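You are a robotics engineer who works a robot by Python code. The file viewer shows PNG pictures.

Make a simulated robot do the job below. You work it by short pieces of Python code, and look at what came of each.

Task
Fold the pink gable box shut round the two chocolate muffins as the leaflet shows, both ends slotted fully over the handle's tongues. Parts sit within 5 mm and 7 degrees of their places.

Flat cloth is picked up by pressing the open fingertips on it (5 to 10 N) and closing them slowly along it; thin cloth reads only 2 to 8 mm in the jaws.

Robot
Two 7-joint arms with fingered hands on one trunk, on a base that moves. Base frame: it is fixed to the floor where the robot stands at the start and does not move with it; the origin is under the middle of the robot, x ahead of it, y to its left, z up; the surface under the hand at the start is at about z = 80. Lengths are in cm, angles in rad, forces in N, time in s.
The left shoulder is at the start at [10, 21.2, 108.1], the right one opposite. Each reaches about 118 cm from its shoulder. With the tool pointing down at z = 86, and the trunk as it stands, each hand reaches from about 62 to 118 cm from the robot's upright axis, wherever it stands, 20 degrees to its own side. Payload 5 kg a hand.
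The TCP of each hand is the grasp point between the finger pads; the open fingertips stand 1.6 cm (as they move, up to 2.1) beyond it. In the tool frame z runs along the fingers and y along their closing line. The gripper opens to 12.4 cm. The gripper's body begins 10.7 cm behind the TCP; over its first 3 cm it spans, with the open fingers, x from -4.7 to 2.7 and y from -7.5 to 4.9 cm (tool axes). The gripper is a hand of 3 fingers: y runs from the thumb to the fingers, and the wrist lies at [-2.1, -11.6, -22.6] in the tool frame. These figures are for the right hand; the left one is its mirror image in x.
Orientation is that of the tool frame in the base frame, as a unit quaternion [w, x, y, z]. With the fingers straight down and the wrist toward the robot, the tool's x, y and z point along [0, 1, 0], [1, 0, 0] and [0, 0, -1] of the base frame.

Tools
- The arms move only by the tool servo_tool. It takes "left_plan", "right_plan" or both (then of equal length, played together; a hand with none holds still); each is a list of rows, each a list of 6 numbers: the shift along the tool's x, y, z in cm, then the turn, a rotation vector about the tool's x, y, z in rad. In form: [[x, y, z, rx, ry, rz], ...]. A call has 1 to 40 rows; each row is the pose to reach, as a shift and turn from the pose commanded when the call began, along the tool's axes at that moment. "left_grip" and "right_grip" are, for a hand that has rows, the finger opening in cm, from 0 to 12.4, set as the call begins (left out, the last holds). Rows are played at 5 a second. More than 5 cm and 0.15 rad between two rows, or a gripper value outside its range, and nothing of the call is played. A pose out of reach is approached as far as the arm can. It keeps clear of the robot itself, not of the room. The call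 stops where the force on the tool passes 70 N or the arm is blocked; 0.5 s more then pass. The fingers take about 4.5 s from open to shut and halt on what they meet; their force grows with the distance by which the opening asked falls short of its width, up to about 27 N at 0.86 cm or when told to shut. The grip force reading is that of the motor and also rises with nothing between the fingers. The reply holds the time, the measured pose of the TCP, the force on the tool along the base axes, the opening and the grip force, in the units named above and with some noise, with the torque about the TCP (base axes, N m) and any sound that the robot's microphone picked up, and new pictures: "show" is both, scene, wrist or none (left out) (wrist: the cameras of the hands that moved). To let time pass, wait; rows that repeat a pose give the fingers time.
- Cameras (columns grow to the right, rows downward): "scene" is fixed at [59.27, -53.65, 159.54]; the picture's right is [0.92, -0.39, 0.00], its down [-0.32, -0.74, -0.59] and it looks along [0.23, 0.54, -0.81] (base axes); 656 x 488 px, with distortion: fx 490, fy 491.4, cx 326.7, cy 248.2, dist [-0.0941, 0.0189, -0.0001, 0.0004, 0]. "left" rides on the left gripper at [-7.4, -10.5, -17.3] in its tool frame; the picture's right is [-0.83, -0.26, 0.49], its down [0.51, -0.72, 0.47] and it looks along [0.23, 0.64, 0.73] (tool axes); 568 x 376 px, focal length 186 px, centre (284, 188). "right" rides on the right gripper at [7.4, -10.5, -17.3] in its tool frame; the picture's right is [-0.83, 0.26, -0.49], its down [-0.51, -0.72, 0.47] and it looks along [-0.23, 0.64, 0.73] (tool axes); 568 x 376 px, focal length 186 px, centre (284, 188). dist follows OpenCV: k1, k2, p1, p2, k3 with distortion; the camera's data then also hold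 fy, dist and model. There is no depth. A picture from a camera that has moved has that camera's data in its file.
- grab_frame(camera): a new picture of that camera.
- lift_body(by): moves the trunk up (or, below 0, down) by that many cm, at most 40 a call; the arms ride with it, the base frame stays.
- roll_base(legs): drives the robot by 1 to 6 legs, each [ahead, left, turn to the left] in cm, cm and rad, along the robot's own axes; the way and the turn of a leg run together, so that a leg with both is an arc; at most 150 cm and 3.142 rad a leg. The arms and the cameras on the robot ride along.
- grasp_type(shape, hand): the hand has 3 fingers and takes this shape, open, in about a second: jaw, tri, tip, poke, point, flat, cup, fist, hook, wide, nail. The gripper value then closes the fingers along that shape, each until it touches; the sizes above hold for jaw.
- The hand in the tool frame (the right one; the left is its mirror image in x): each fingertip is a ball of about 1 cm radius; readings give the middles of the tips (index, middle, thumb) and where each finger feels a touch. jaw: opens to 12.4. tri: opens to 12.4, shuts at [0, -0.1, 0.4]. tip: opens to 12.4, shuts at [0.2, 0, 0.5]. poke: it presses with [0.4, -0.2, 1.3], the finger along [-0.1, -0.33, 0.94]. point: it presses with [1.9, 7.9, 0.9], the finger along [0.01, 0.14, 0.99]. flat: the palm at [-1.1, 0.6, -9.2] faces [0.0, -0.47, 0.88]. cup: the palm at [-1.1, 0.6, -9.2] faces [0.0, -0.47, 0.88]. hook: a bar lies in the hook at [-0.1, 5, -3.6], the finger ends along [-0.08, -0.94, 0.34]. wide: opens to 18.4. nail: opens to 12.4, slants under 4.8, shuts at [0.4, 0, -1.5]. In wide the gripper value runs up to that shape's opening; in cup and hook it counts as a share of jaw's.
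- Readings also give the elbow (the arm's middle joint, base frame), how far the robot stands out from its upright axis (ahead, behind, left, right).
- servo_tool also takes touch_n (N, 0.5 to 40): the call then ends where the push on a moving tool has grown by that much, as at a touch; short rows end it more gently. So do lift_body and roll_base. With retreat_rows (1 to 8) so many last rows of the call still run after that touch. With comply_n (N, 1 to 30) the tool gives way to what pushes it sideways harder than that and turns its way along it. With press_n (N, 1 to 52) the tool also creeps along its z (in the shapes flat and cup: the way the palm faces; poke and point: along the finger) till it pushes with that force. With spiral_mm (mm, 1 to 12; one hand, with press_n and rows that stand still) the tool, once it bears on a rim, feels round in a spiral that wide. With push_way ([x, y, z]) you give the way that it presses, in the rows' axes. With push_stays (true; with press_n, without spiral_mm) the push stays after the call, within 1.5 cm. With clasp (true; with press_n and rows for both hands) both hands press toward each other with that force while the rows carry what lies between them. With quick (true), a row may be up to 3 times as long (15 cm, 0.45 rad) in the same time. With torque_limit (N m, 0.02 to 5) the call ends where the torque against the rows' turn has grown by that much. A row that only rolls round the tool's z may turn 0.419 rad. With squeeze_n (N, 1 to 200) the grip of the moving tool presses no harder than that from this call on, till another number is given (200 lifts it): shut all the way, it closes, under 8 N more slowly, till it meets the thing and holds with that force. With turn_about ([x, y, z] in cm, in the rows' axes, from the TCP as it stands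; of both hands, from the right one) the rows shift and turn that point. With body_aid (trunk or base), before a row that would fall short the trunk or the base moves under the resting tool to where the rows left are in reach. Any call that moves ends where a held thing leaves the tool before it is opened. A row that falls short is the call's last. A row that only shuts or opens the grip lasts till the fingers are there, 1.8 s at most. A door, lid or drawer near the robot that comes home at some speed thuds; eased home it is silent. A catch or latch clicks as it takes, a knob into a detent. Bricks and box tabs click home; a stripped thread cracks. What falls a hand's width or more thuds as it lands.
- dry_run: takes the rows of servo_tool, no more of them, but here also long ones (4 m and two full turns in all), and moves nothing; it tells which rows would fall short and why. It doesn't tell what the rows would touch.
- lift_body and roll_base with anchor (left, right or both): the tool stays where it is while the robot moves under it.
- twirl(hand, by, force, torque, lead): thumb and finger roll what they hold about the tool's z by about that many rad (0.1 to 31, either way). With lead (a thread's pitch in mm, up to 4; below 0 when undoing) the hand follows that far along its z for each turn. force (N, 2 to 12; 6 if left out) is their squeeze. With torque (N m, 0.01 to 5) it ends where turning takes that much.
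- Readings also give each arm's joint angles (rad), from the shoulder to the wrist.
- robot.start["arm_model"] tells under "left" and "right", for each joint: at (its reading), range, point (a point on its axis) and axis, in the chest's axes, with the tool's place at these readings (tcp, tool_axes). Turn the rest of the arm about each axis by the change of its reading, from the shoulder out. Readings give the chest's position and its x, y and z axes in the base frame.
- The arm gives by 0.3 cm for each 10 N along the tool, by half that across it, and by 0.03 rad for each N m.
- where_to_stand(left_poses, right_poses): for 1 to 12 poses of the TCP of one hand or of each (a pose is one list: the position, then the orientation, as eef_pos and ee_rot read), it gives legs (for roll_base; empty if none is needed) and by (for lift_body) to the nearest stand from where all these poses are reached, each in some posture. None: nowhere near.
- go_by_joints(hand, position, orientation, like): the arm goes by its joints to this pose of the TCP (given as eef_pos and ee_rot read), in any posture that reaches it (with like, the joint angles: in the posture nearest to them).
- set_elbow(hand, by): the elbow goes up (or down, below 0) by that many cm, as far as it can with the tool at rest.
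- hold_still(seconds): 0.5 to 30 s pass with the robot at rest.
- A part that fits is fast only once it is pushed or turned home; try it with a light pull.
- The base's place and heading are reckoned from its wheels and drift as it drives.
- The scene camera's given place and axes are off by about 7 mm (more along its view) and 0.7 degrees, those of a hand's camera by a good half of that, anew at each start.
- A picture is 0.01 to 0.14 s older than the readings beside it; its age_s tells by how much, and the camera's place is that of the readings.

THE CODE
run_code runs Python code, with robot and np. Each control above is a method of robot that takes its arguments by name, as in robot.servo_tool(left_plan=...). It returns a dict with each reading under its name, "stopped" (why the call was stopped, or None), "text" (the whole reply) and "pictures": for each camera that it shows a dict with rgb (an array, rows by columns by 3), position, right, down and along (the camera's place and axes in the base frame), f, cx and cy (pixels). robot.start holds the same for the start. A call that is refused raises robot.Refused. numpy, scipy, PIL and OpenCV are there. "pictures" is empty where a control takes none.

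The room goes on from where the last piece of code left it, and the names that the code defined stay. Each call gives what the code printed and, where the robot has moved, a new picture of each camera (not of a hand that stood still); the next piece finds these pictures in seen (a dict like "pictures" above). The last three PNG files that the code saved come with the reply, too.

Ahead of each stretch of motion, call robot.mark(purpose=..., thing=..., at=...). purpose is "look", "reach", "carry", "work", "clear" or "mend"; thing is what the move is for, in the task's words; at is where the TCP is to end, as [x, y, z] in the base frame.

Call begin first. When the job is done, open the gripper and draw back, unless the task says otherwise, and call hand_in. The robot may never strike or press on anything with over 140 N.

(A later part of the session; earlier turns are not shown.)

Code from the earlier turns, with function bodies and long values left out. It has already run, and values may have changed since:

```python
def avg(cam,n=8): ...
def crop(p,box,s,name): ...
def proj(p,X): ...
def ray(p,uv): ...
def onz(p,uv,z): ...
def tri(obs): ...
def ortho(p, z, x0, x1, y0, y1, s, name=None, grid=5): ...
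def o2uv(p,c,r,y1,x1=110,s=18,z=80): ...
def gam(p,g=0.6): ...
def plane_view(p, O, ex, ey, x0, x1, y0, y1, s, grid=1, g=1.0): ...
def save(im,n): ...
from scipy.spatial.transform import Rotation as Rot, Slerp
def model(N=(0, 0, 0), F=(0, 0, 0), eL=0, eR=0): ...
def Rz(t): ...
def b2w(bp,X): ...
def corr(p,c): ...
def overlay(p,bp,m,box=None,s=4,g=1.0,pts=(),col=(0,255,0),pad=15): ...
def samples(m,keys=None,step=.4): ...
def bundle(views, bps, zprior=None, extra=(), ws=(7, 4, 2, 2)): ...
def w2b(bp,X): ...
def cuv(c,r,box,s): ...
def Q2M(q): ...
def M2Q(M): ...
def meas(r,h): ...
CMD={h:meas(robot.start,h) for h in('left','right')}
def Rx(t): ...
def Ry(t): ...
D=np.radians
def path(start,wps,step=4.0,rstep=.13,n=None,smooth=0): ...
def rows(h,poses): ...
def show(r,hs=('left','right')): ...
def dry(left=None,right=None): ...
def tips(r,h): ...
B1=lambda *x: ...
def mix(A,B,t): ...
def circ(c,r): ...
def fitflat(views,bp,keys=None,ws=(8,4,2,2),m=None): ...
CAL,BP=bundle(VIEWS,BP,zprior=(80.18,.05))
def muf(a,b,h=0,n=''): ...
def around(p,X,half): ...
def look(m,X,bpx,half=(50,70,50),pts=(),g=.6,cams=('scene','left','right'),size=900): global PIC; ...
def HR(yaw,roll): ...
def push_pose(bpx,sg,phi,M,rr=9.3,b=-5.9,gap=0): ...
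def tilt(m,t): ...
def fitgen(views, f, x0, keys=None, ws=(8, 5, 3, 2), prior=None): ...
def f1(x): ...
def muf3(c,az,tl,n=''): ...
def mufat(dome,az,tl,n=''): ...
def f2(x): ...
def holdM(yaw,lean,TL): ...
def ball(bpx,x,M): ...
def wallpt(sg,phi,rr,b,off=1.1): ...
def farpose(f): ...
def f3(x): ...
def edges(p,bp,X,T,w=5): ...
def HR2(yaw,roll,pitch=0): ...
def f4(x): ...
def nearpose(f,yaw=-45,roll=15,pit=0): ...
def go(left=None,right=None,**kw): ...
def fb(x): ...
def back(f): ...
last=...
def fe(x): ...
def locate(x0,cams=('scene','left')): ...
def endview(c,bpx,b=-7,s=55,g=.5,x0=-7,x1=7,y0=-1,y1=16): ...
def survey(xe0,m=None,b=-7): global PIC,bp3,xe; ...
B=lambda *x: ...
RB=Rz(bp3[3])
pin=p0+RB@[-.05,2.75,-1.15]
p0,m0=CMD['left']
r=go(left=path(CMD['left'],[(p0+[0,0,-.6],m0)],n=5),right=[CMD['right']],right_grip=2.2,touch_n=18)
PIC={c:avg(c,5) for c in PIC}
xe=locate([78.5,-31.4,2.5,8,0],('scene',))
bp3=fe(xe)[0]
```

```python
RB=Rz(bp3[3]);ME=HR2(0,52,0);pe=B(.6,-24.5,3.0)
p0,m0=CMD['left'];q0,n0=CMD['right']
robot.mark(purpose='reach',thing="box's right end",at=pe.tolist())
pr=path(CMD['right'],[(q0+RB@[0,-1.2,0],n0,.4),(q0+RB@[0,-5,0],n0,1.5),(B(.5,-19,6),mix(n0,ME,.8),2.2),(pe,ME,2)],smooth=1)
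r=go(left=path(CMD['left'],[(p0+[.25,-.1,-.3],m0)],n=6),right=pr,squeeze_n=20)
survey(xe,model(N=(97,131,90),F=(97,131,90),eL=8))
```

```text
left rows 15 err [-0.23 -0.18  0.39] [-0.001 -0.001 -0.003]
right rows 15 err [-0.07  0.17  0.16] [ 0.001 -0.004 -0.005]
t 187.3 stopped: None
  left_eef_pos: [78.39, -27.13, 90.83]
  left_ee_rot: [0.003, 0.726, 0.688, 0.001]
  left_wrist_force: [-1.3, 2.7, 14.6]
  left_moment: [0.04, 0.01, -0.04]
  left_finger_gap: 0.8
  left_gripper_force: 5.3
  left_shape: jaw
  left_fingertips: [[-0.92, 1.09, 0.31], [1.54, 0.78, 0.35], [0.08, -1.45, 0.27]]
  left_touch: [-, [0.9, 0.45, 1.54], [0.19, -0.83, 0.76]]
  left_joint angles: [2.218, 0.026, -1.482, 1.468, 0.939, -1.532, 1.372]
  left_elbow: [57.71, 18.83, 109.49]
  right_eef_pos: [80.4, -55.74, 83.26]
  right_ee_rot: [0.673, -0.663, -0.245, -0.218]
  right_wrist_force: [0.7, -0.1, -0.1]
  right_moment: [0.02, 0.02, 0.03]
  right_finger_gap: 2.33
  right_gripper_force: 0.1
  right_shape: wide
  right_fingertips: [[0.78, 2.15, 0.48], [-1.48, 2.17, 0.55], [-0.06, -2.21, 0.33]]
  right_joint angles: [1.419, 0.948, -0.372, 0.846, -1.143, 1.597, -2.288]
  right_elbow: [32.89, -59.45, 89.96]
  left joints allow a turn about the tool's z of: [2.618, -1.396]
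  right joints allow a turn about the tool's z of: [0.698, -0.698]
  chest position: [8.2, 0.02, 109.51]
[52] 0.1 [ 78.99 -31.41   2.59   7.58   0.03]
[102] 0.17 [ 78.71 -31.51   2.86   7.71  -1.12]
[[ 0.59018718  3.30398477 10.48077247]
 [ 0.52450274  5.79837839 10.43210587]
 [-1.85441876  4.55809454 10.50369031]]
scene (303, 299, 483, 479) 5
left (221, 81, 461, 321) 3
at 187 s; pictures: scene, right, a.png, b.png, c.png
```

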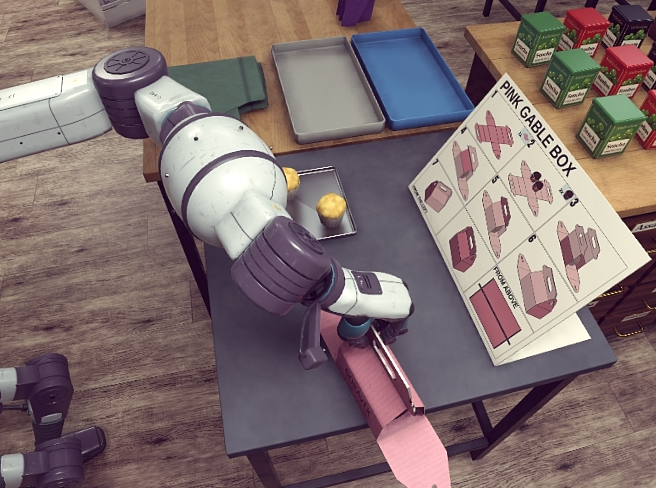

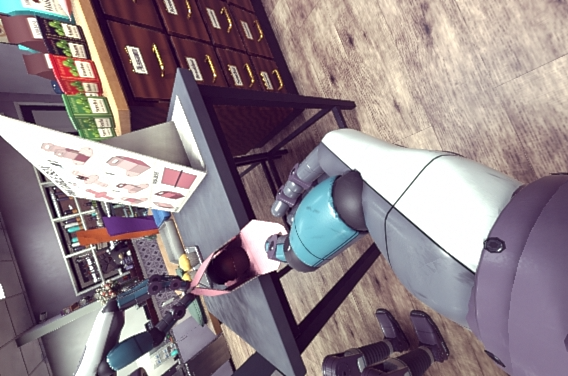

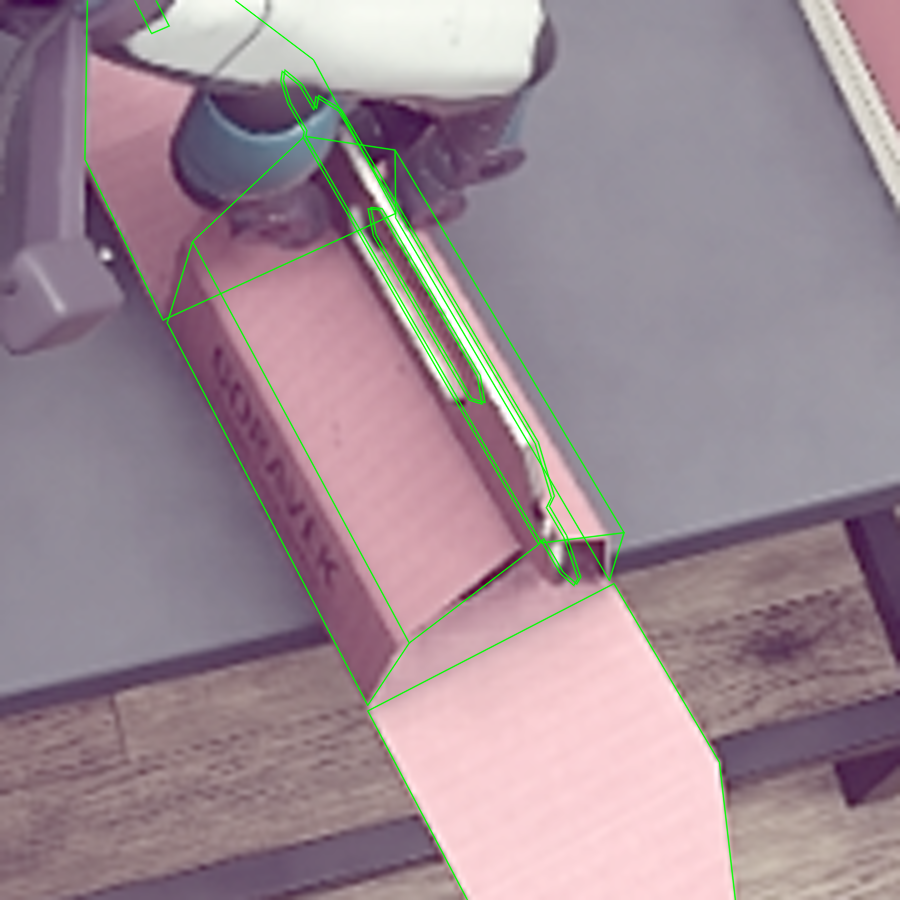

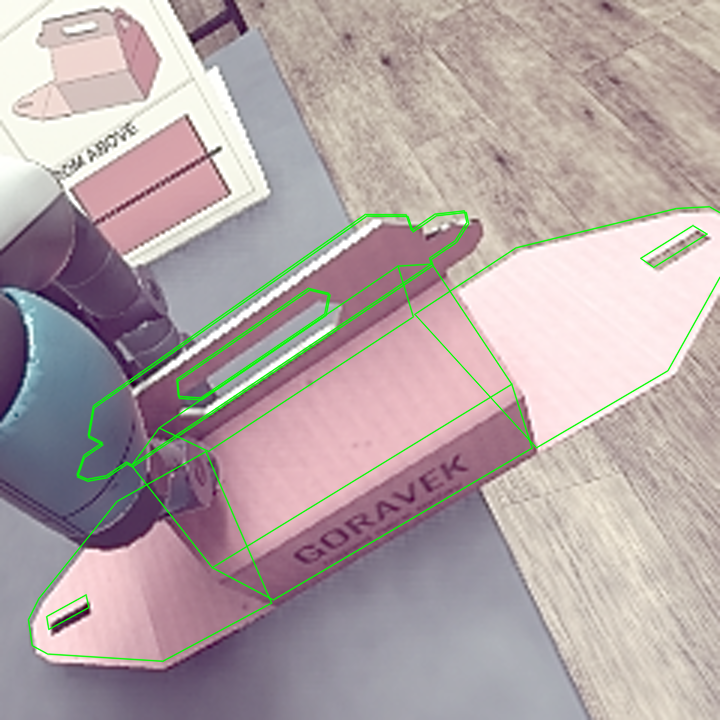

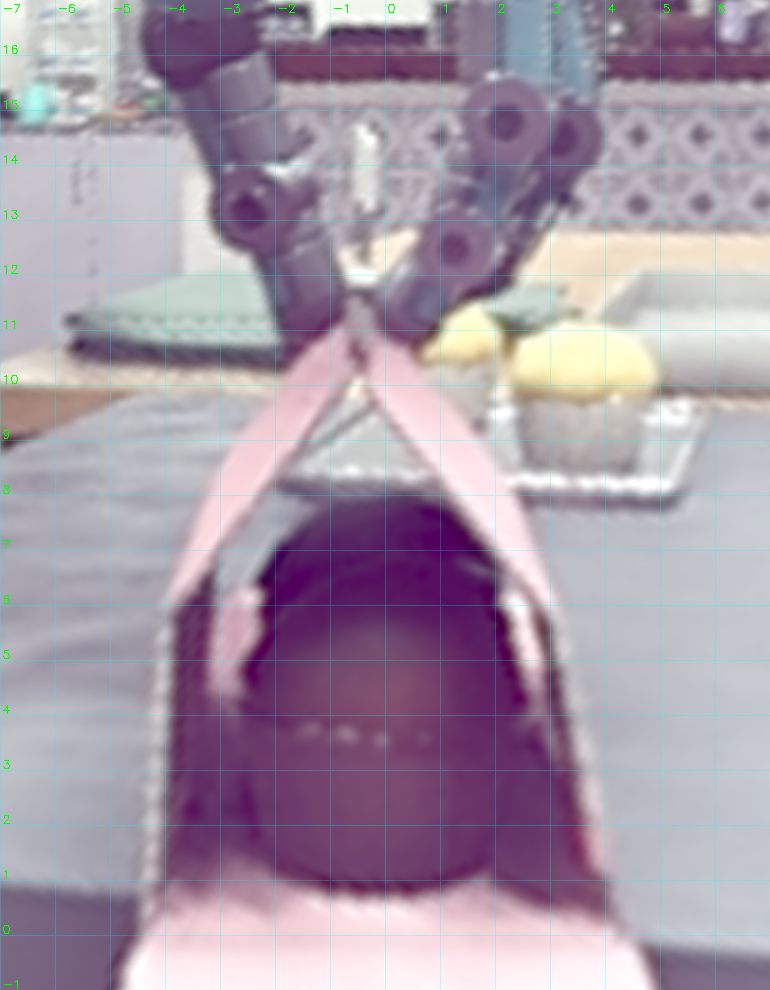

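```python
RB=Rz(bp3[3]);p0,m0=CMD['left'];pt=p0+RB@[.45,0,-.7]
robot.mark(purpose='work',thing="box's handle",at=pt.tolist())
r=go(left=path(CMD['left'],[(pt,m0)],n=7),touch_n=15)
survey(xe,model(N=(90,140,90),F=(90,140,90),eL=8))
```

```text
left rows 7 err [-0.08 -0.13  0.33] [-0.001 -0.001 -0.003]
t 189.2 stopped: None
  left_eef_pos: [78.99, -27.06, 90.07]
  left_ee_rot: [0.003, 0.726, 0.688, 0.001]
  left_wrist_force: [-0.7, 2.0, 12.2]
  left_moment: [0.08, 0.0, -0.01]
  left_finger_gap: 0.8
  left_gripper_force: 5.0
  left_shape: jaw
  left_fingertips: [[-0.92, 1.09, 0.31], [1.46, 0.95, 0.45], [0.12, -1.65, 0.33]]
  left_touch: [-, [0.97, 0.56, 1.49], [0.16, -1.19, 1.02]]
  left_joint angles: [2.21, 0.024, -1.487, 1.456, 0.929, -1.52, 1.367]
  left_elbow: [57.73, 18.55, 108.52]
  left joints allow a turn about the tool's z of: [2.618, -1.396]
  chest position: [8.24, -0.0, 109.5]
[54] 0.17 [ 79.34 -31.48   0.39   7.4    5.61]
[101] 0.14 [ 78.76 -31.52   2.86   7.61  -1.17]
[[ 0.72035422  3.46389051  9.71588271]
 [ 0.7253009   5.86290428  9.56777039]
 [-1.96880058  4.6752663   9.67715476]]
scene (305, 299, 485, 479) 5
left (220, 79, 460, 319) 3
at 189 s; pictures: scene, left, a.png, b.png, c.png
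```

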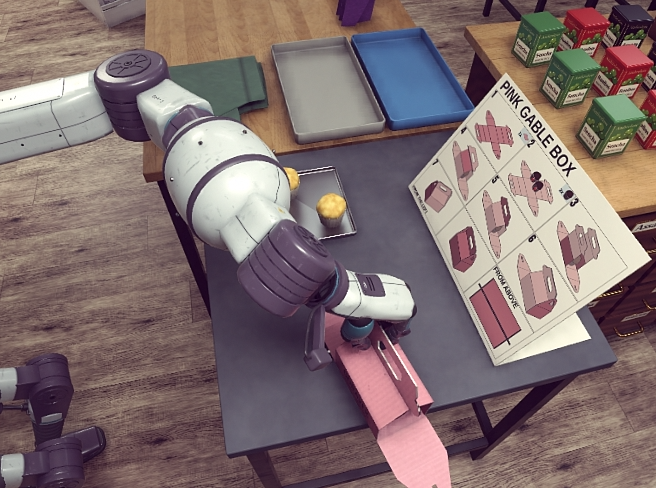

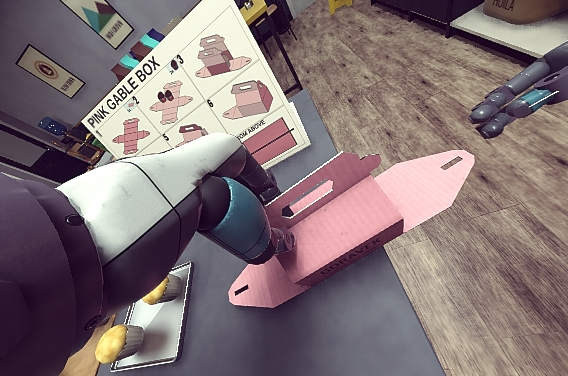

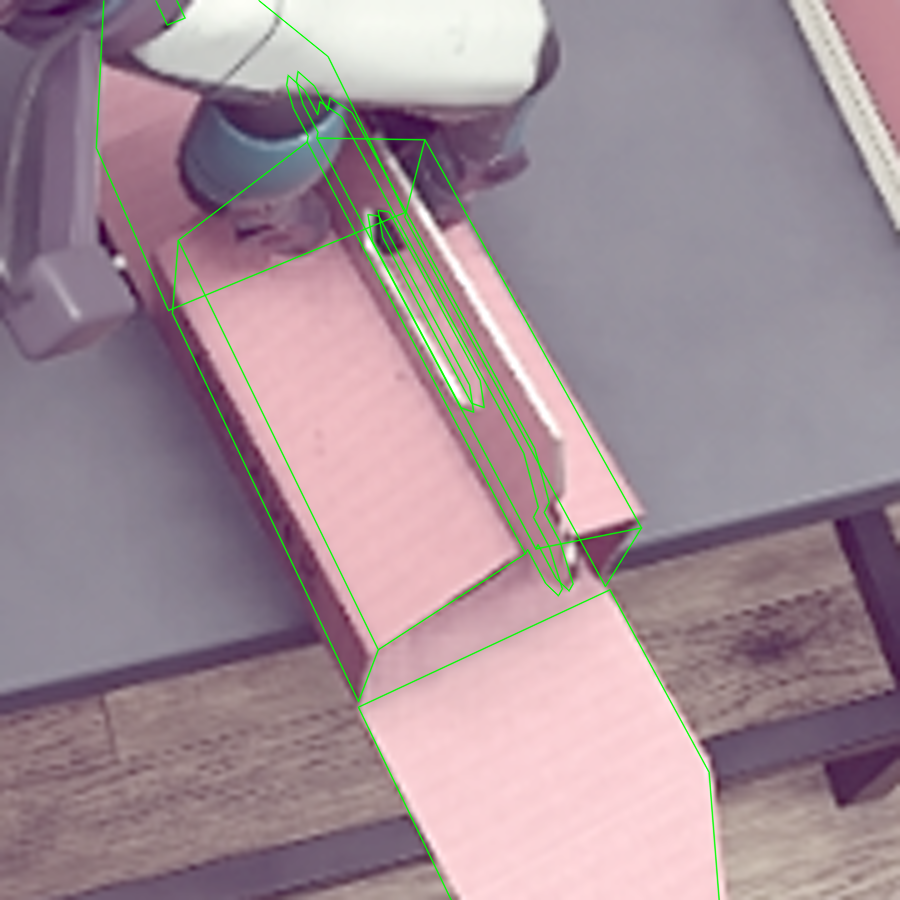

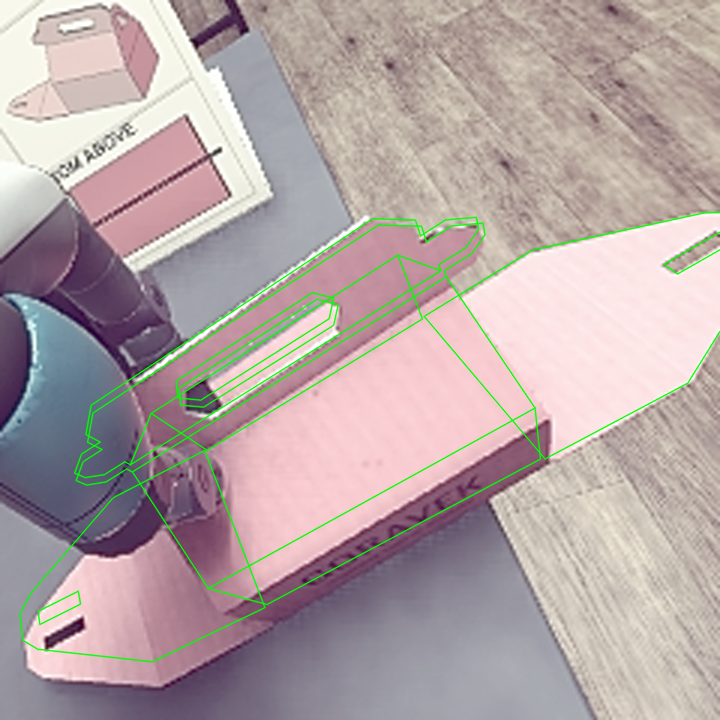

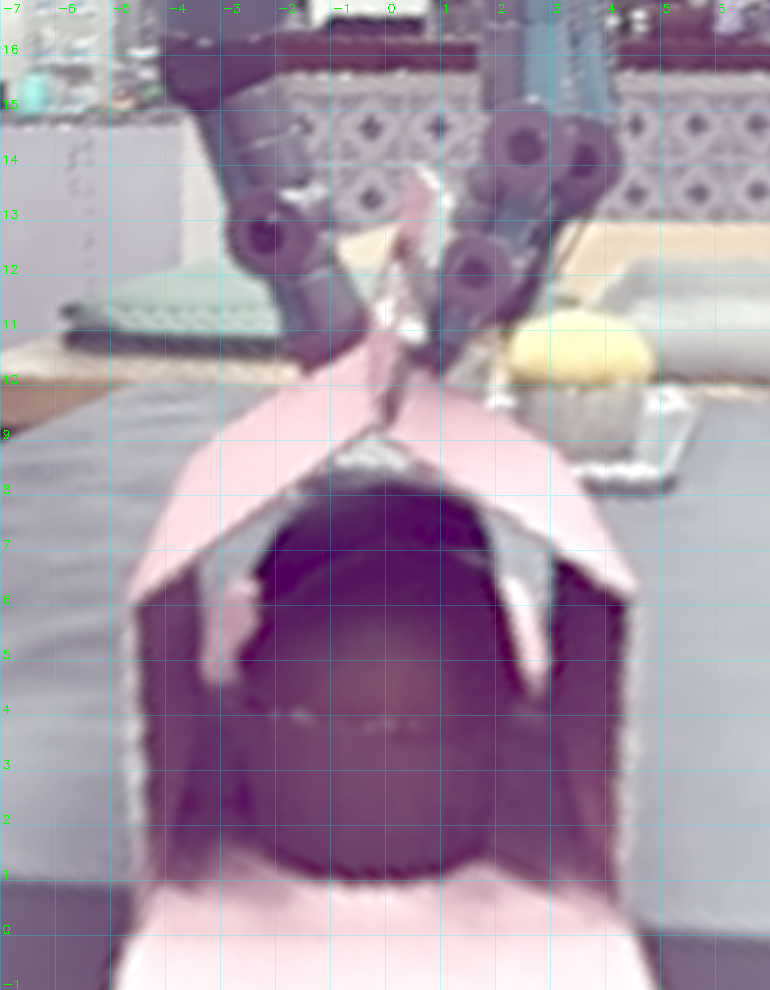

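```python
xe=np.array([78.99,-31.41,2.6,7.6,0]);bp3=fe(xe)[0];RB=Rz(bp3[3]);save(endview('right',bp3,b=-8,s=90,g=.8,x0=-5.5,x1=5.5,y0=5,y1=15),'c.png')
MK=HR2(0,45,35);pk=ball(bp3,[2.7,-3.3,12.7],MK)
pr=path(CMD['right'],[ball(bp3,[3,-11,13],mix(CMD['right'][1],MK,.8))+(3,),pk+(1.6,)],smooth=1)
d=dry(right=pr+[ball(bp3,[0,-3.3,13],MK)])
if 'every row' in d['text']:
    robot.mark(purpose='reach',thing="box's handle",at=pk[0].tolist())
    r=robot.grasp_type(shape='poke',hand='right')
    r=go(right=pr);show(r,['left'])
    look(model(N=(88,144,102),F=(88,144,78),eL=8),[0,-3,9],bp3,half=(80,110),g=.6,cams=('scene','left'))
```

```text
every row is in reach
right fingertips at the last pose, as now bent (base frame): [[80.8, -35.1, 92.1], [79.2, -36.1, 90.8], [77.2, -34.1, 94.3]]
right rows 11 err [0.02 0.13 0.16] [ 0.006  0.002 -0.004]
t 193.5 stopped: None
  right_eef_pos: [81.47, -34.89, 92.9]
  right_ee_rot: [-0.433, 0.811, 0.355, 0.168]
  right_wrist_force: [-0.2, 1.0, 0.8]
  right_moment: [0.03, 0.01, 0.0]
  right_finger_gap: 0.02
  right_gripper_force: 0.0
  right_shape: poke
  right_fingertips: [[0.43, 0.1, 0.41], [-1.31, -0.43, -5.67], [0.81, -0.41, -4.99]]
  right_joint angles: [1.55, 1.021, -0.569, 1.611, -1.634, 1.407, -1.789]
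  right_elbow: [32.88, -60.92, 94.45]
  right joints allow a turn about the tool's z of: [1.92, -1.047]
  chest position: [8.26, -0.0, 109.5]
t 193.5 stopped: None
  left_eef_pos: [79.02, -27.08, 89.99]
  left_ee_rot: [0.002, 0.726, 0.688, 0.0]
  left_wrist_force: [0.4, -0.3, 7.1]
  left_moment: [0.07, 0.01, -0.03]
  left_finger_gap: 0.79
  left_gripper_force: 5.0
  left_shape: jaw
  left_fingertips: [[-0.89, 1.11, 0.36], [1.47, 0.84, 0.52], [0.16, -1.5, 0.29]]
  left_touch: [[-1.01, 0.3, 0.09], [1.05, 0.63, 1.52], [0.28, -1.13, 1.06]]
  left_joint angles: [2.208, 0.024, -1.487, 1.457, 0.929, -1.52, 1.367]
  left_elbow: [58.01, 18.91, 108.58]
  right joints allow a turn about the tool's z of: [1.92, -1.047]
  chest position: [8.26, -0.0, 109.5]
scene (315, 305, 475, 465) 5
left (226, 84, 446, 304) 4
at 194 s; pictures: scene, right, c.png, a.png, b.png
```

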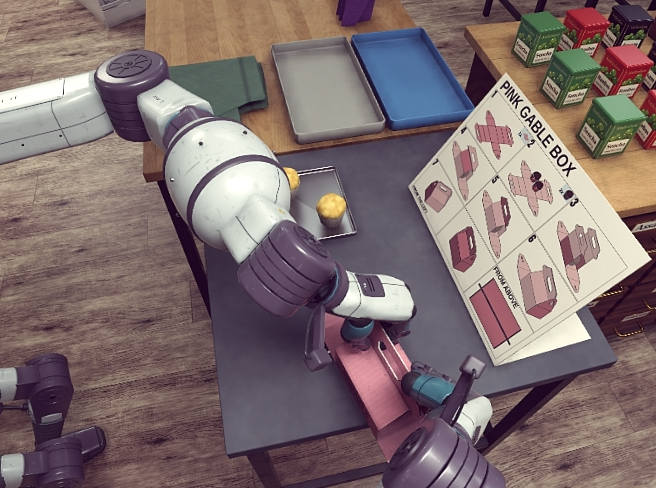

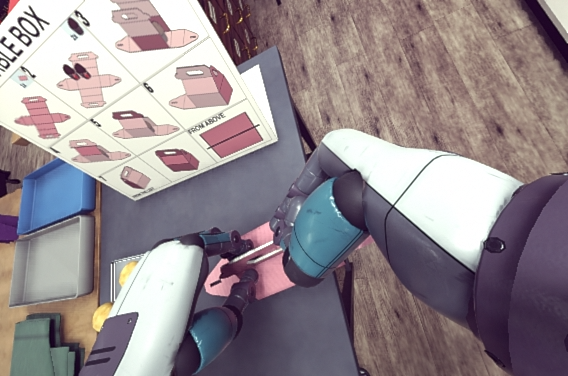

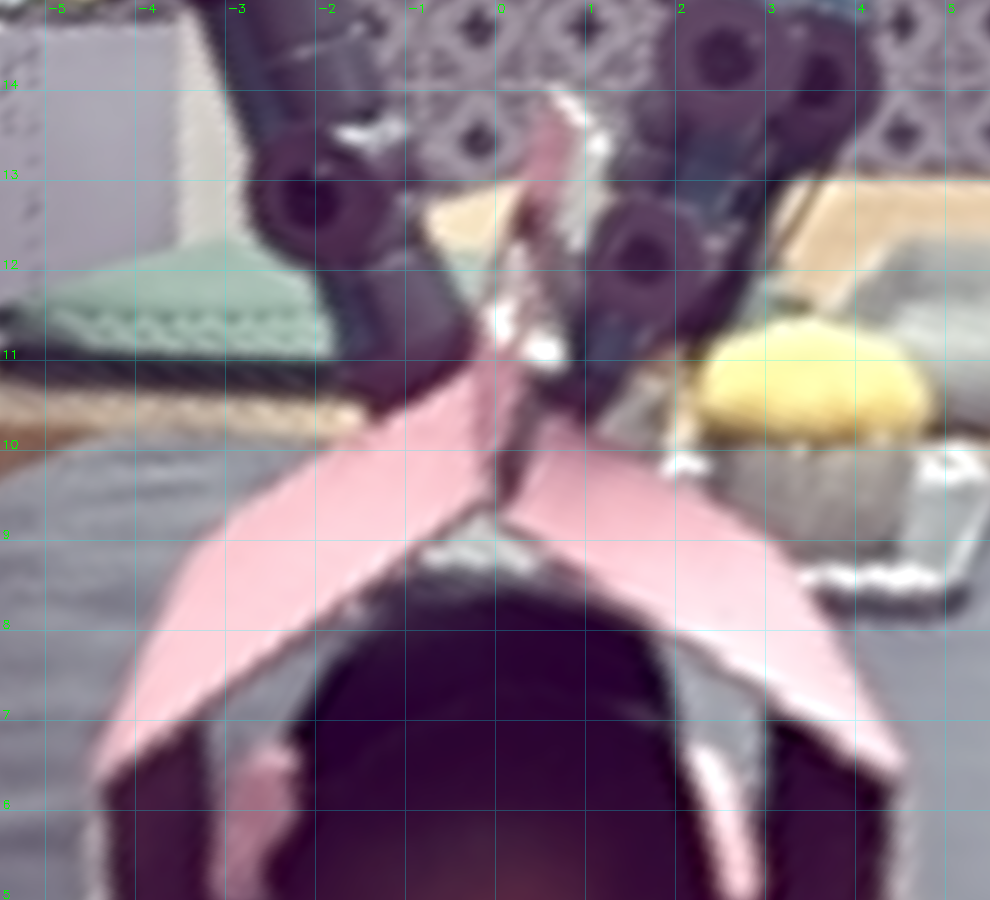

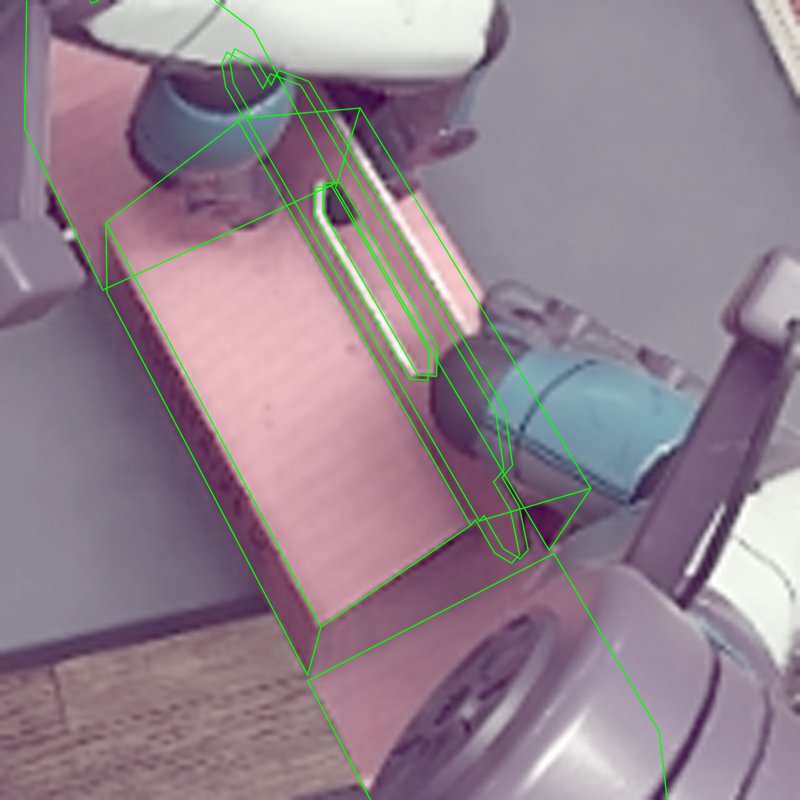

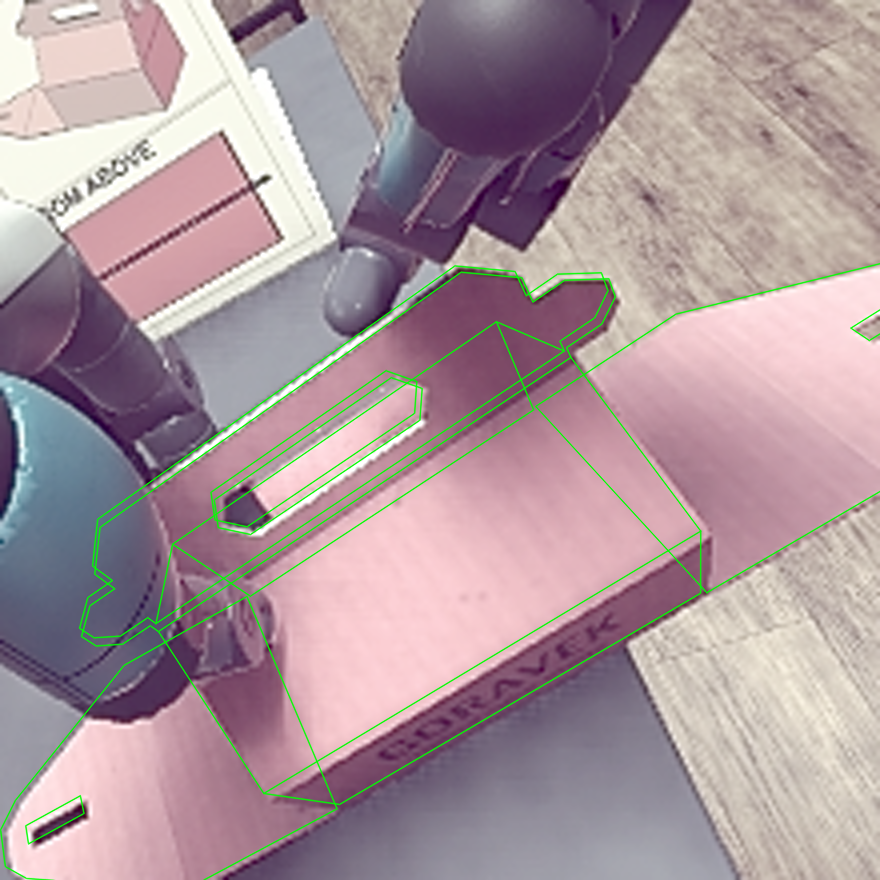

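```python
def rot_about(pose,pt,rv,shift=(0,0,0)):
    R=Rot.from_rotvec(rv).as_matrix();return pt+R@(pose[0]-pt)+np.array(shift),R@pose[1]
p0,m0=CMD['left'];piv=p0+m0@[.5,-.25,1.0]
pl=[rot_about(CMD['left'],piv,-RB[:,1]*D(10)*t) for t in np.linspace(0,1,9)[1:]]
pk2=ball(bp3,[.25,-3.3,12.9],MK)
robot.mark(purpose='work',thing="box's handle",at=pk2[0].tolist())
r=go(left=pl,right=path(CMD['right'],[pk2],n=10),touch_n=8)
look(model(N=(88,144,75),F=(88,144,105),eL=8),[0,-3,9],bp3,half=(80,110,60),g=.6)
```

```text
left rows 10 err [-0.23 -0.2   0.13] [-0.003  0.004 -0.005]
right rows 10 err [-0.06 -0.07  0.16] [ 0.008  0.003 -0.004]
t 196.0 stopped: None
  left_eef_pos: [78.66, -27.14, 89.89]
  left_ee_rot: [0.059, 0.724, 0.685, 0.064]
  left_wrist_force: [-1.3, 1.3, 9.0]
  left_moment: [-0.01, 0.18, -0.05]
  left_finger_gap: 0.47
  left_gripper_force: 4.7
  left_shape: jaw
  left_fingertips: [[-0.78, 1.07, 0.37], [1.59, 0.84, 0.48], [0.08, -1.17, 0.37]]
  left_touch: [[-0.85, 0.4, 0.53], [1.11, 0.46, 1.36], [-0.28, -1.62, 1.54]]
  left_joint angles: [2.225, 0.04, -1.555, 1.562, 0.777, -1.515, 1.478]
  left_elbow: [57.87, 19.38, 109.31]
  right_eef_pos: [78.96, -35.2, 93.1]
  right_ee_rot: [-0.434, 0.811, 0.355, 0.168]
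  right_wrist_force: [1.5, -0.9, 0.2]
  right_moment: [-0.01, -0.01, -0.02]
  right_finger_gap: 0.02
  right_gripper_force: 0.1
  right_shape: poke
  right_fingertips: [[0.4, 0.23, 0.35], [-1.31, -0.43, -5.67], [0.81, -0.41, -4.99]]
  right_touch: [[-0.36, -0.32, 0.54], -, -]
  right_joint angles: [1.508, 1.073, -0.546, 1.676, -1.606, 1.391, -1.768]
  right_elbow: [30.57, -62.36, 94.99]
  left joints allow a turn about the tool's z of: [3.142, -1.745]
  right joints allow a turn about the tool's z of: [2.094, -1.047]
  chest position: [8.25, -0.01, 109.47]
scene (315, 305, 475, 465) 5
left (225, 82, 445, 302) 4
right (227, 167, 347, 287) 7
at 196 s; pictures: scene, right, left, a.png, b.png, c.png
```

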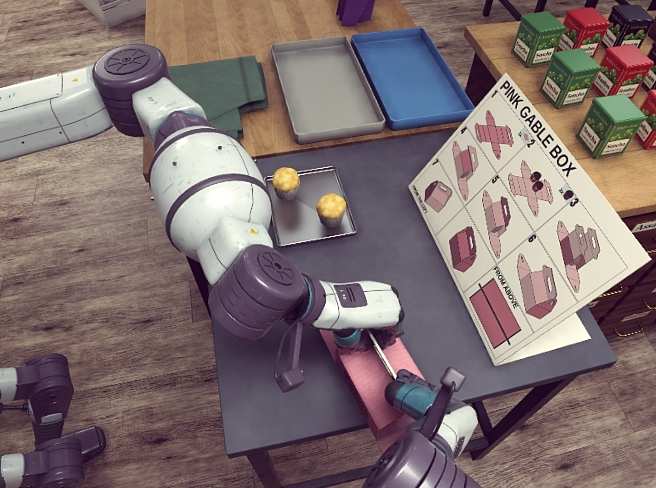

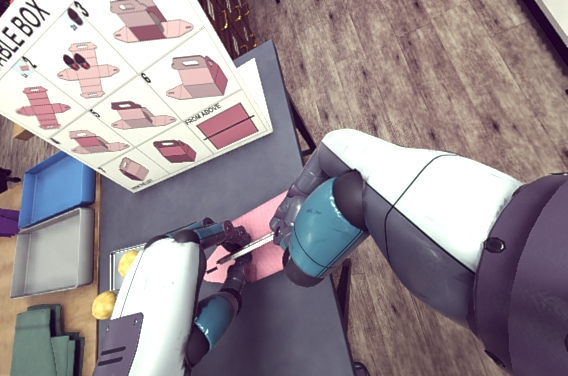

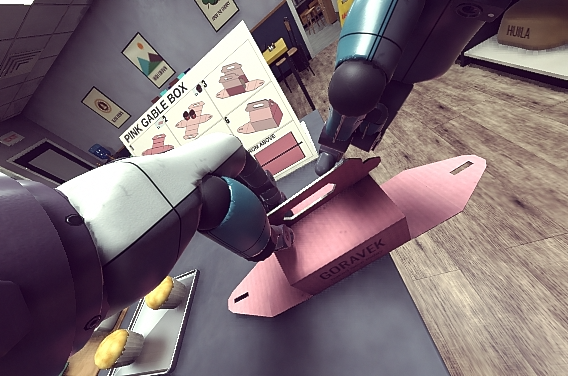

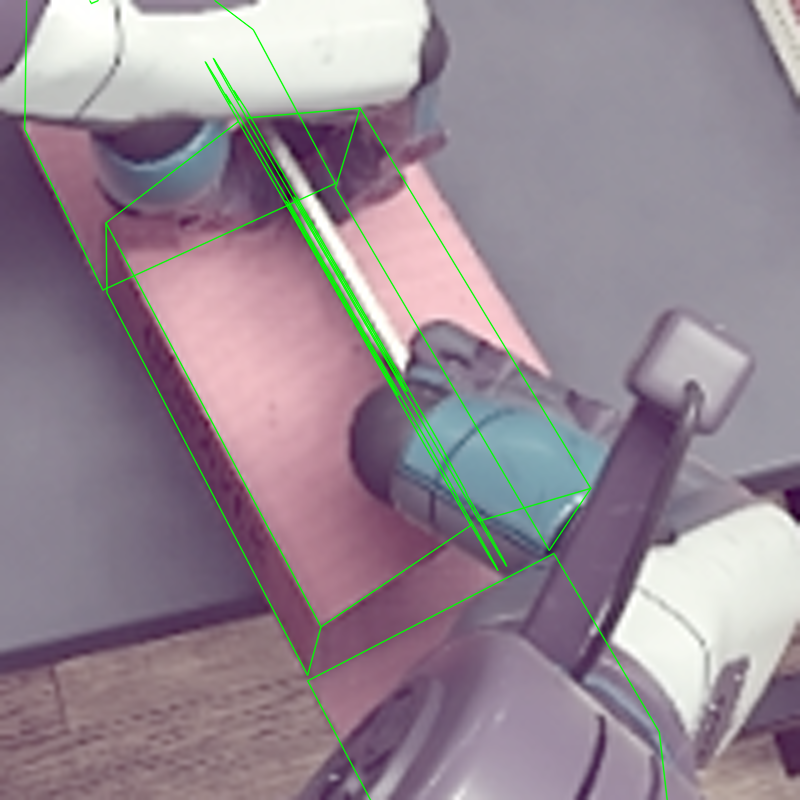

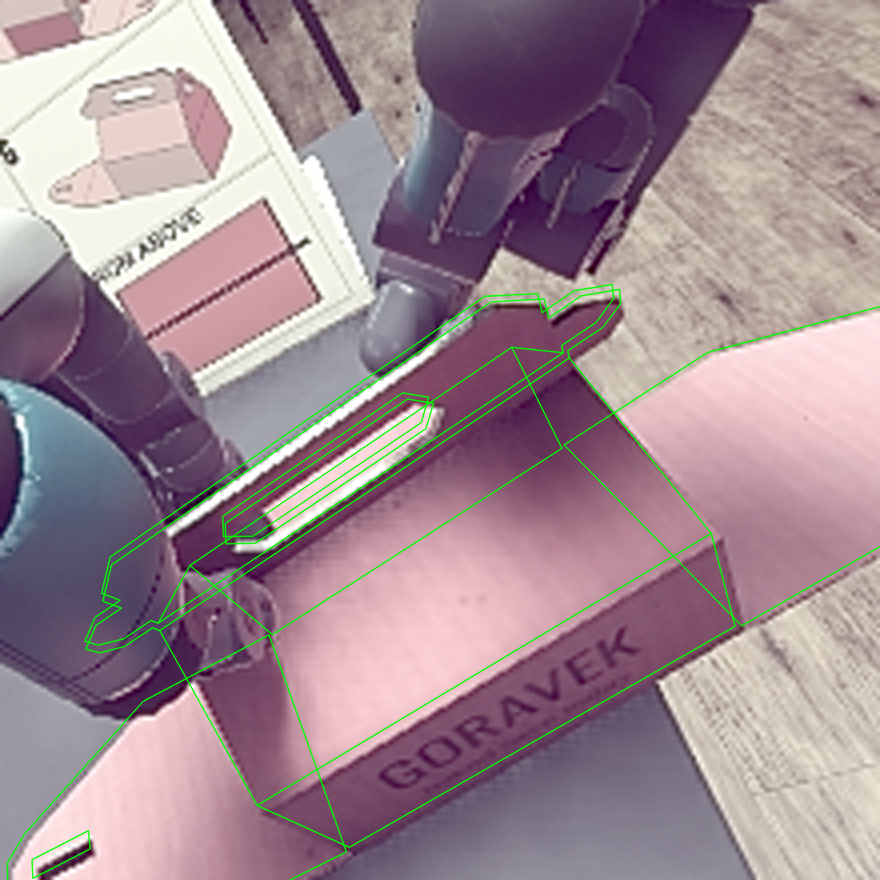

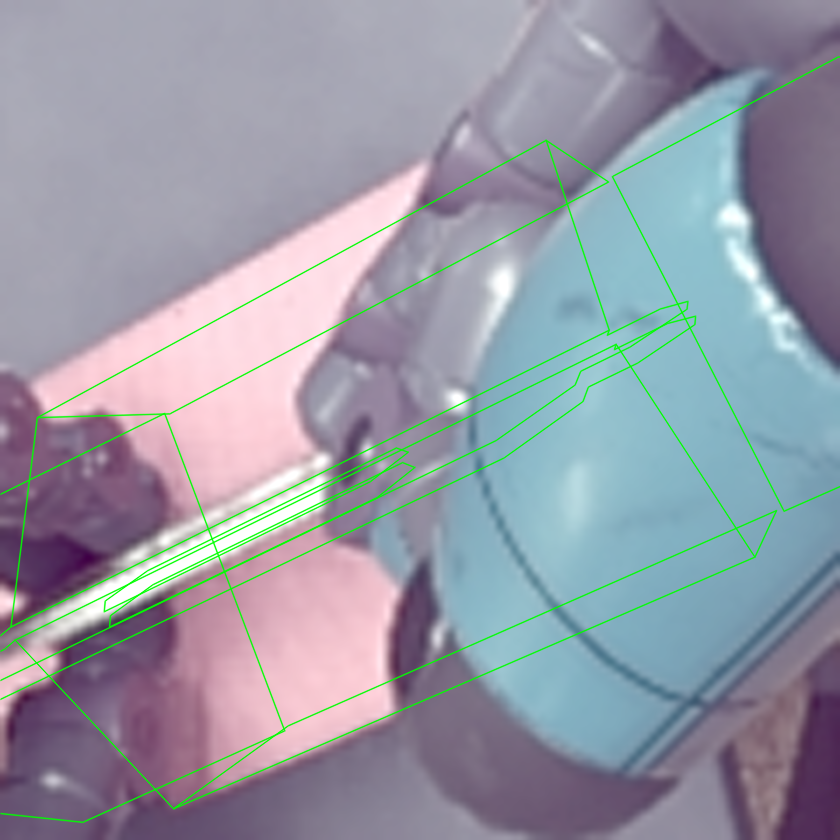

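```python
r=go(right=[ball(bp3,[.05,-3.3,12.9],MK)]*7,quiet=True)
ME=HR2(0,52,0);pe=ball(bp3,[.5,-23.5,1.5],ME)
robot.mark(purpose='reach',thing="box's right end",at=ball(bp3,[0,-15,-2.5],ME)[0].tolist())
pr=path(CMD['right'],[ball(bp3,[2.6,-3.6,12.9],MK)+(1,),ball(bp3,[2.8,-12,12.5],mix(MK,ME,.2))+(2.5,),ball(bp3,[1,-20,7],mix(MK,ME,.8))+(3,),pe+(2,)],smooth=1)
r=go(right=pr);show(r,['left'])
def survey(m,b=-8,cams=('scene','left'),view=(-5.5,5.5,-1,15),s=65):
    look(m,[0,-3,7],bp3,half=(90,120),g=.6,cams=cams)
    PIC['right']=avg('right',12);save(endview('right',bp3,b=b,s=s,g=.7,x0=view[0],x1=view[1],y0=view[2],y1=view[3]),'c.png');print('cam',w2b(bp3,corr(PIC['right'],CAL['right'])['position']))
survey(model(N=(90,140,90),F=(90,140,90),eL=8),b=-7)
```

```text
right rows 7 err [0.06 0.12 0.12] [ 0.008  0.003 -0.004]
right rows 13 err [-0.19  0.06  0.  ] [ 0.008 -0.001 -0.002]
t 201.4 stopped: None
  right_eef_pos: [79.96, -55.03, 81.41]
  right_ee_rot: [0.676, -0.661, -0.244, -0.217]
  right_wrist_force: [0.3, -0.7, -0.3]
  right_moment: [0.07, -0.01, 0.04]
  right_finger_gap: 0.02
  right_gripper_force: 0.1
  right_shape: poke
  right_fingertips: [[0.55, 0.08, 0.36], [-1.31, -0.43, -5.67], [0.85, -0.44, -5.07]]
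  right_joint angles: [1.381, 0.953, -0.379, 0.871, -1.121, 1.573, -2.297]
  right_elbow: [32.16, -59.31, 89.46]
  right joints allow a turn about the tool's z of: [0.698, -0.698]
  chest position: [8.29, -0.06, 109.47]
t 201.4 stopped: None
  left_eef_pos: [78.7, -27.1, 89.8]
  left_ee_rot: [0.058, 0.724, 0.685, 0.063]
  left_wrist_force: [-0.7, -0.2, 9.1]
  left_moment: [-0.04, 0.2, -0.02]
  left_finger_gap: 0.15
  left_gripper_force: 19.9
  left_shape: jaw
  left_fingertips: [[-0.9, 0.97, 0.34], [1.52, 0.79, 0.56], [0.0, -0.96, 0.29]]
  left_touch: [[-1.02, 0.33, 0.45], [1.36, 0.28, 1.02], [-0.17, -1.0, 1.12]]
  left_joint angles: [2.225, 0.042, -1.555, 1.564, 0.775, -1.515, 1.48]
  left_elbow: [57.98, 19.4, 109.37]
  right joints allow a turn about the tool's z of: [0.698, -0.698]
  chest position: [8.29, -0.06, 109.47]
scene (303, 299, 483, 479) 5
left (221, 81, 461, 321) 3
cam [ -0.8352221  -41.39840934  13.27166364]
at 201 s; pictures: scene, right, a.png, b.png, c.png
```

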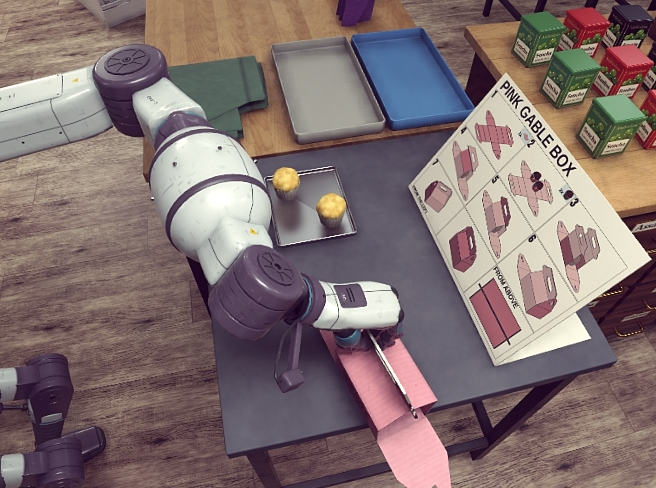

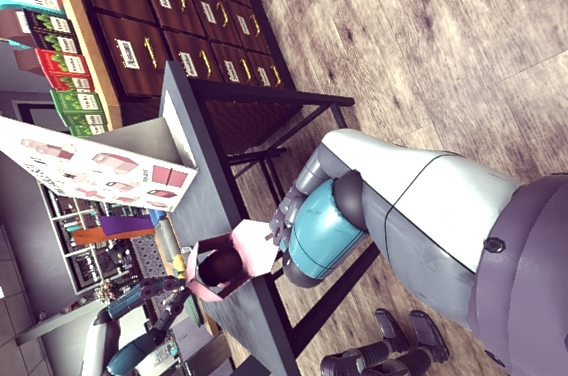

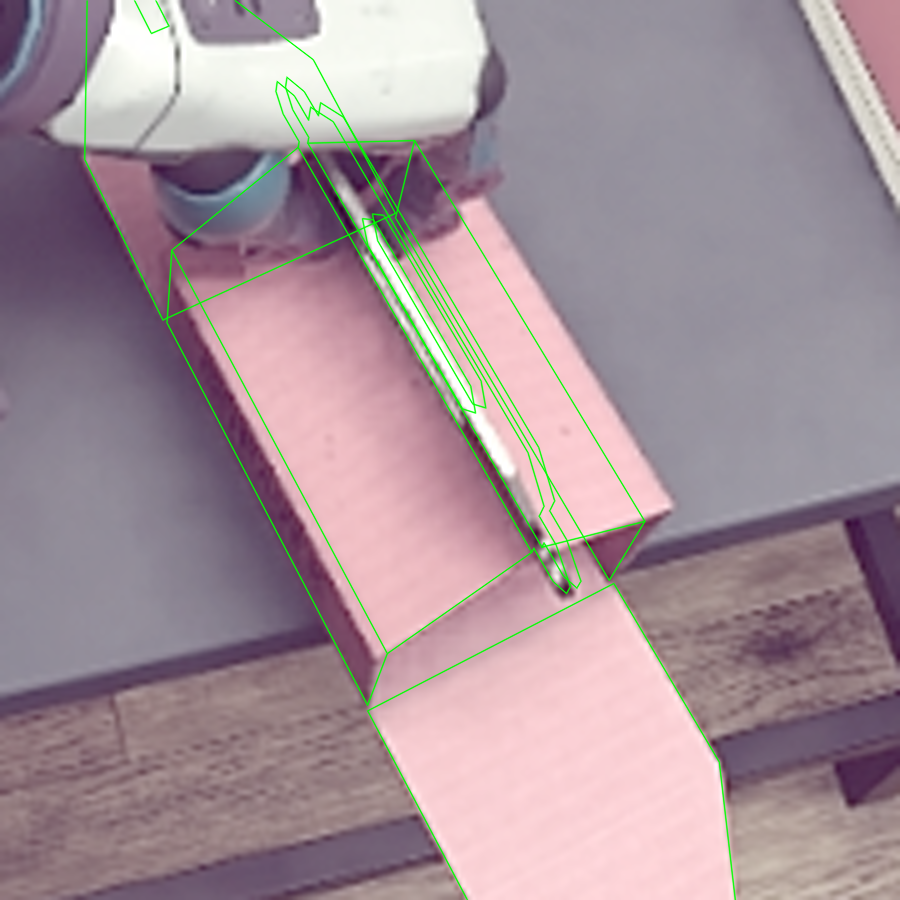

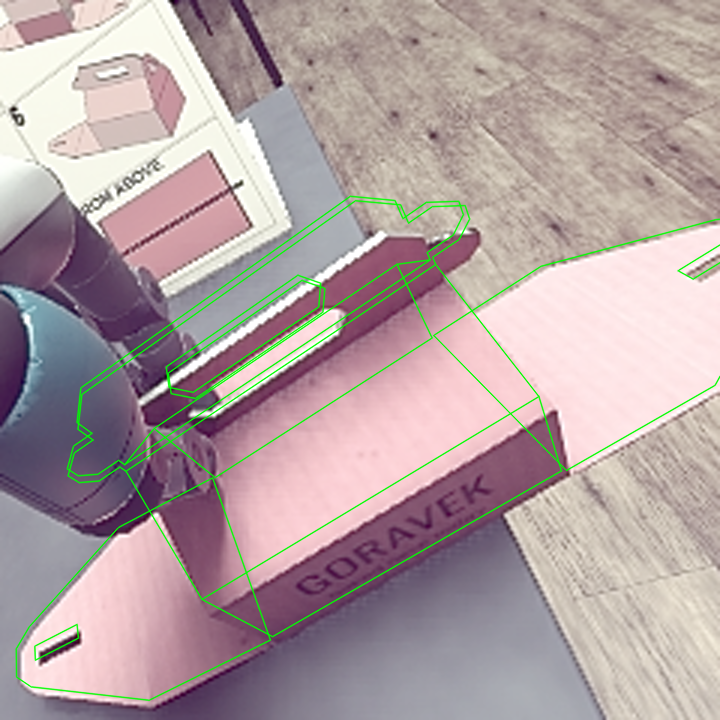

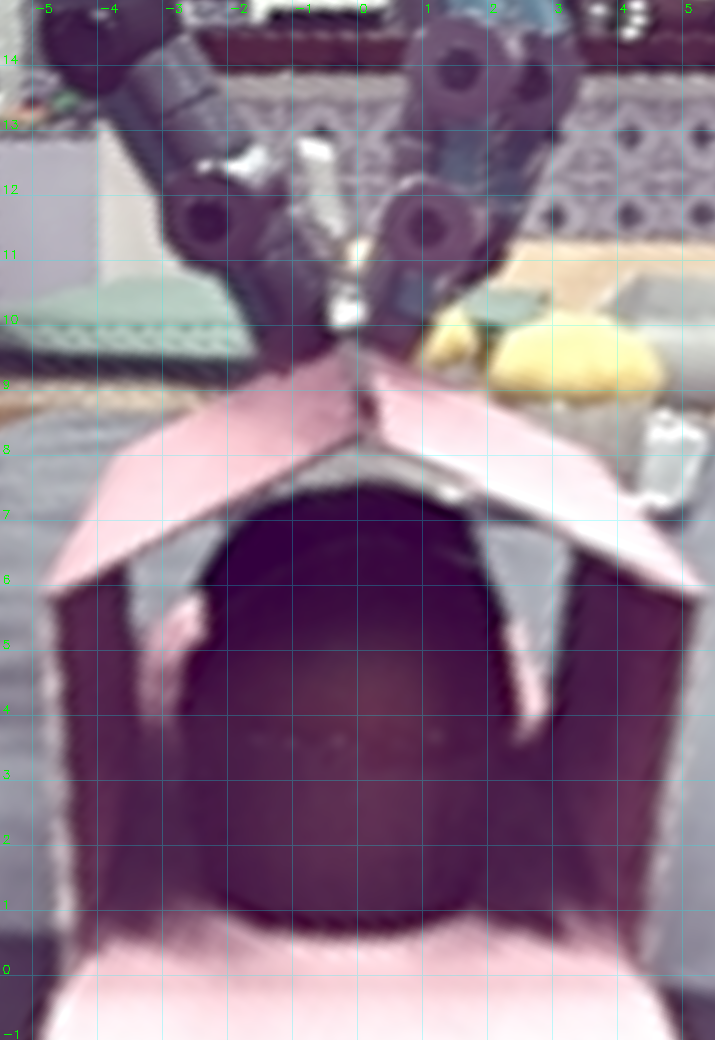

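```python
p0,m0=CMD['left'];piv=p0+m0@[0,0,.5]
pl=[rot_about(CMD['left'],piv,RB[:,1]*D(6)*t,RB@[0,0,.9*t]) for t in np.linspace(0,1,9)[1:]]
pr=path(CMD['right'],[ball(bp3,[.4,-22.8,-2.2],ME)+(1.3,),ball(bp3,[.3,-18.6,-2.2],ME)+(1.3,)],smooth=1)
r=go(left=pl,right=pr)
survey(model(N=(90,140,90),F=(90,140,90),eL=8),b=-7)
```

```text
left rows 8 err [-0.1  -0.25 -0.19] [-0.     0.006 -0.004]
right rows 8 err [-0.09  0.01  0.1 ] [ 0.001  0.001 -0.   ]
t 203.3 stopped: None
  left_eef_pos: [78.84, -27.19, 90.48]
  left_ee_rot: [0.023, 0.726, 0.687, 0.025]
  left_wrist_force: [1.0, 0.1, 3.2]
  left_moment: [0.02, -0.04, 0.03]
  left_finger_gap: 0.2
  left_gripper_force: 20.0
  left_shape: jaw
  left_fingertips: [[-0.99, 0.92, 0.43], [1.61, 0.67, 0.58], [0.0, -0.96, 0.29]]
  left_touch: [[-1.06, 0.25, 0.43], [1.34, 0.09, 0.75], [0.15, -0.3, 0.32]]
  left_joint angles: [2.22, 0.031, -1.506, 1.501, 0.876, -1.522, 1.407]
  left_elbow: [57.86, 19.13, 109.23]
  right_eef_pos: [79.64, -50.23, 77.83]
  right_ee_rot: [0.674, -0.663, -0.245, -0.215]
  right_wrist_force: [0.2, -0.4, -0.7]
  right_moment: [0.01, 0.0, -0.02]
  right_finger_gap: 0.02
  right_gripper_force: 0.1
  right_shape: poke
  right_fingertips: [[0.55, 0.08, 0.36], [-1.31, -0.43, -5.67], [0.85, -0.44, -5.07]]
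  right_joint angles: [1.267, 0.944, -0.365, 1.011, -1.107, 1.463, -2.262]
  right_elbow: [29.9, -59.22, 86.72]
  left joints allow a turn about the tool's z of: [2.793, -1.571]
  right joints allow a turn about the tool's z of: [0.873, -0.698]
  chest position: [8.35, -0.01, 109.34]
scene (303, 299, 483, 479) 5
left (222, 83, 462, 323) 3
cam [ -0.79249261 -36.41846915   9.86943786]
at 203 s; pictures: scene, right, left, a.png, b.png, c.png
```

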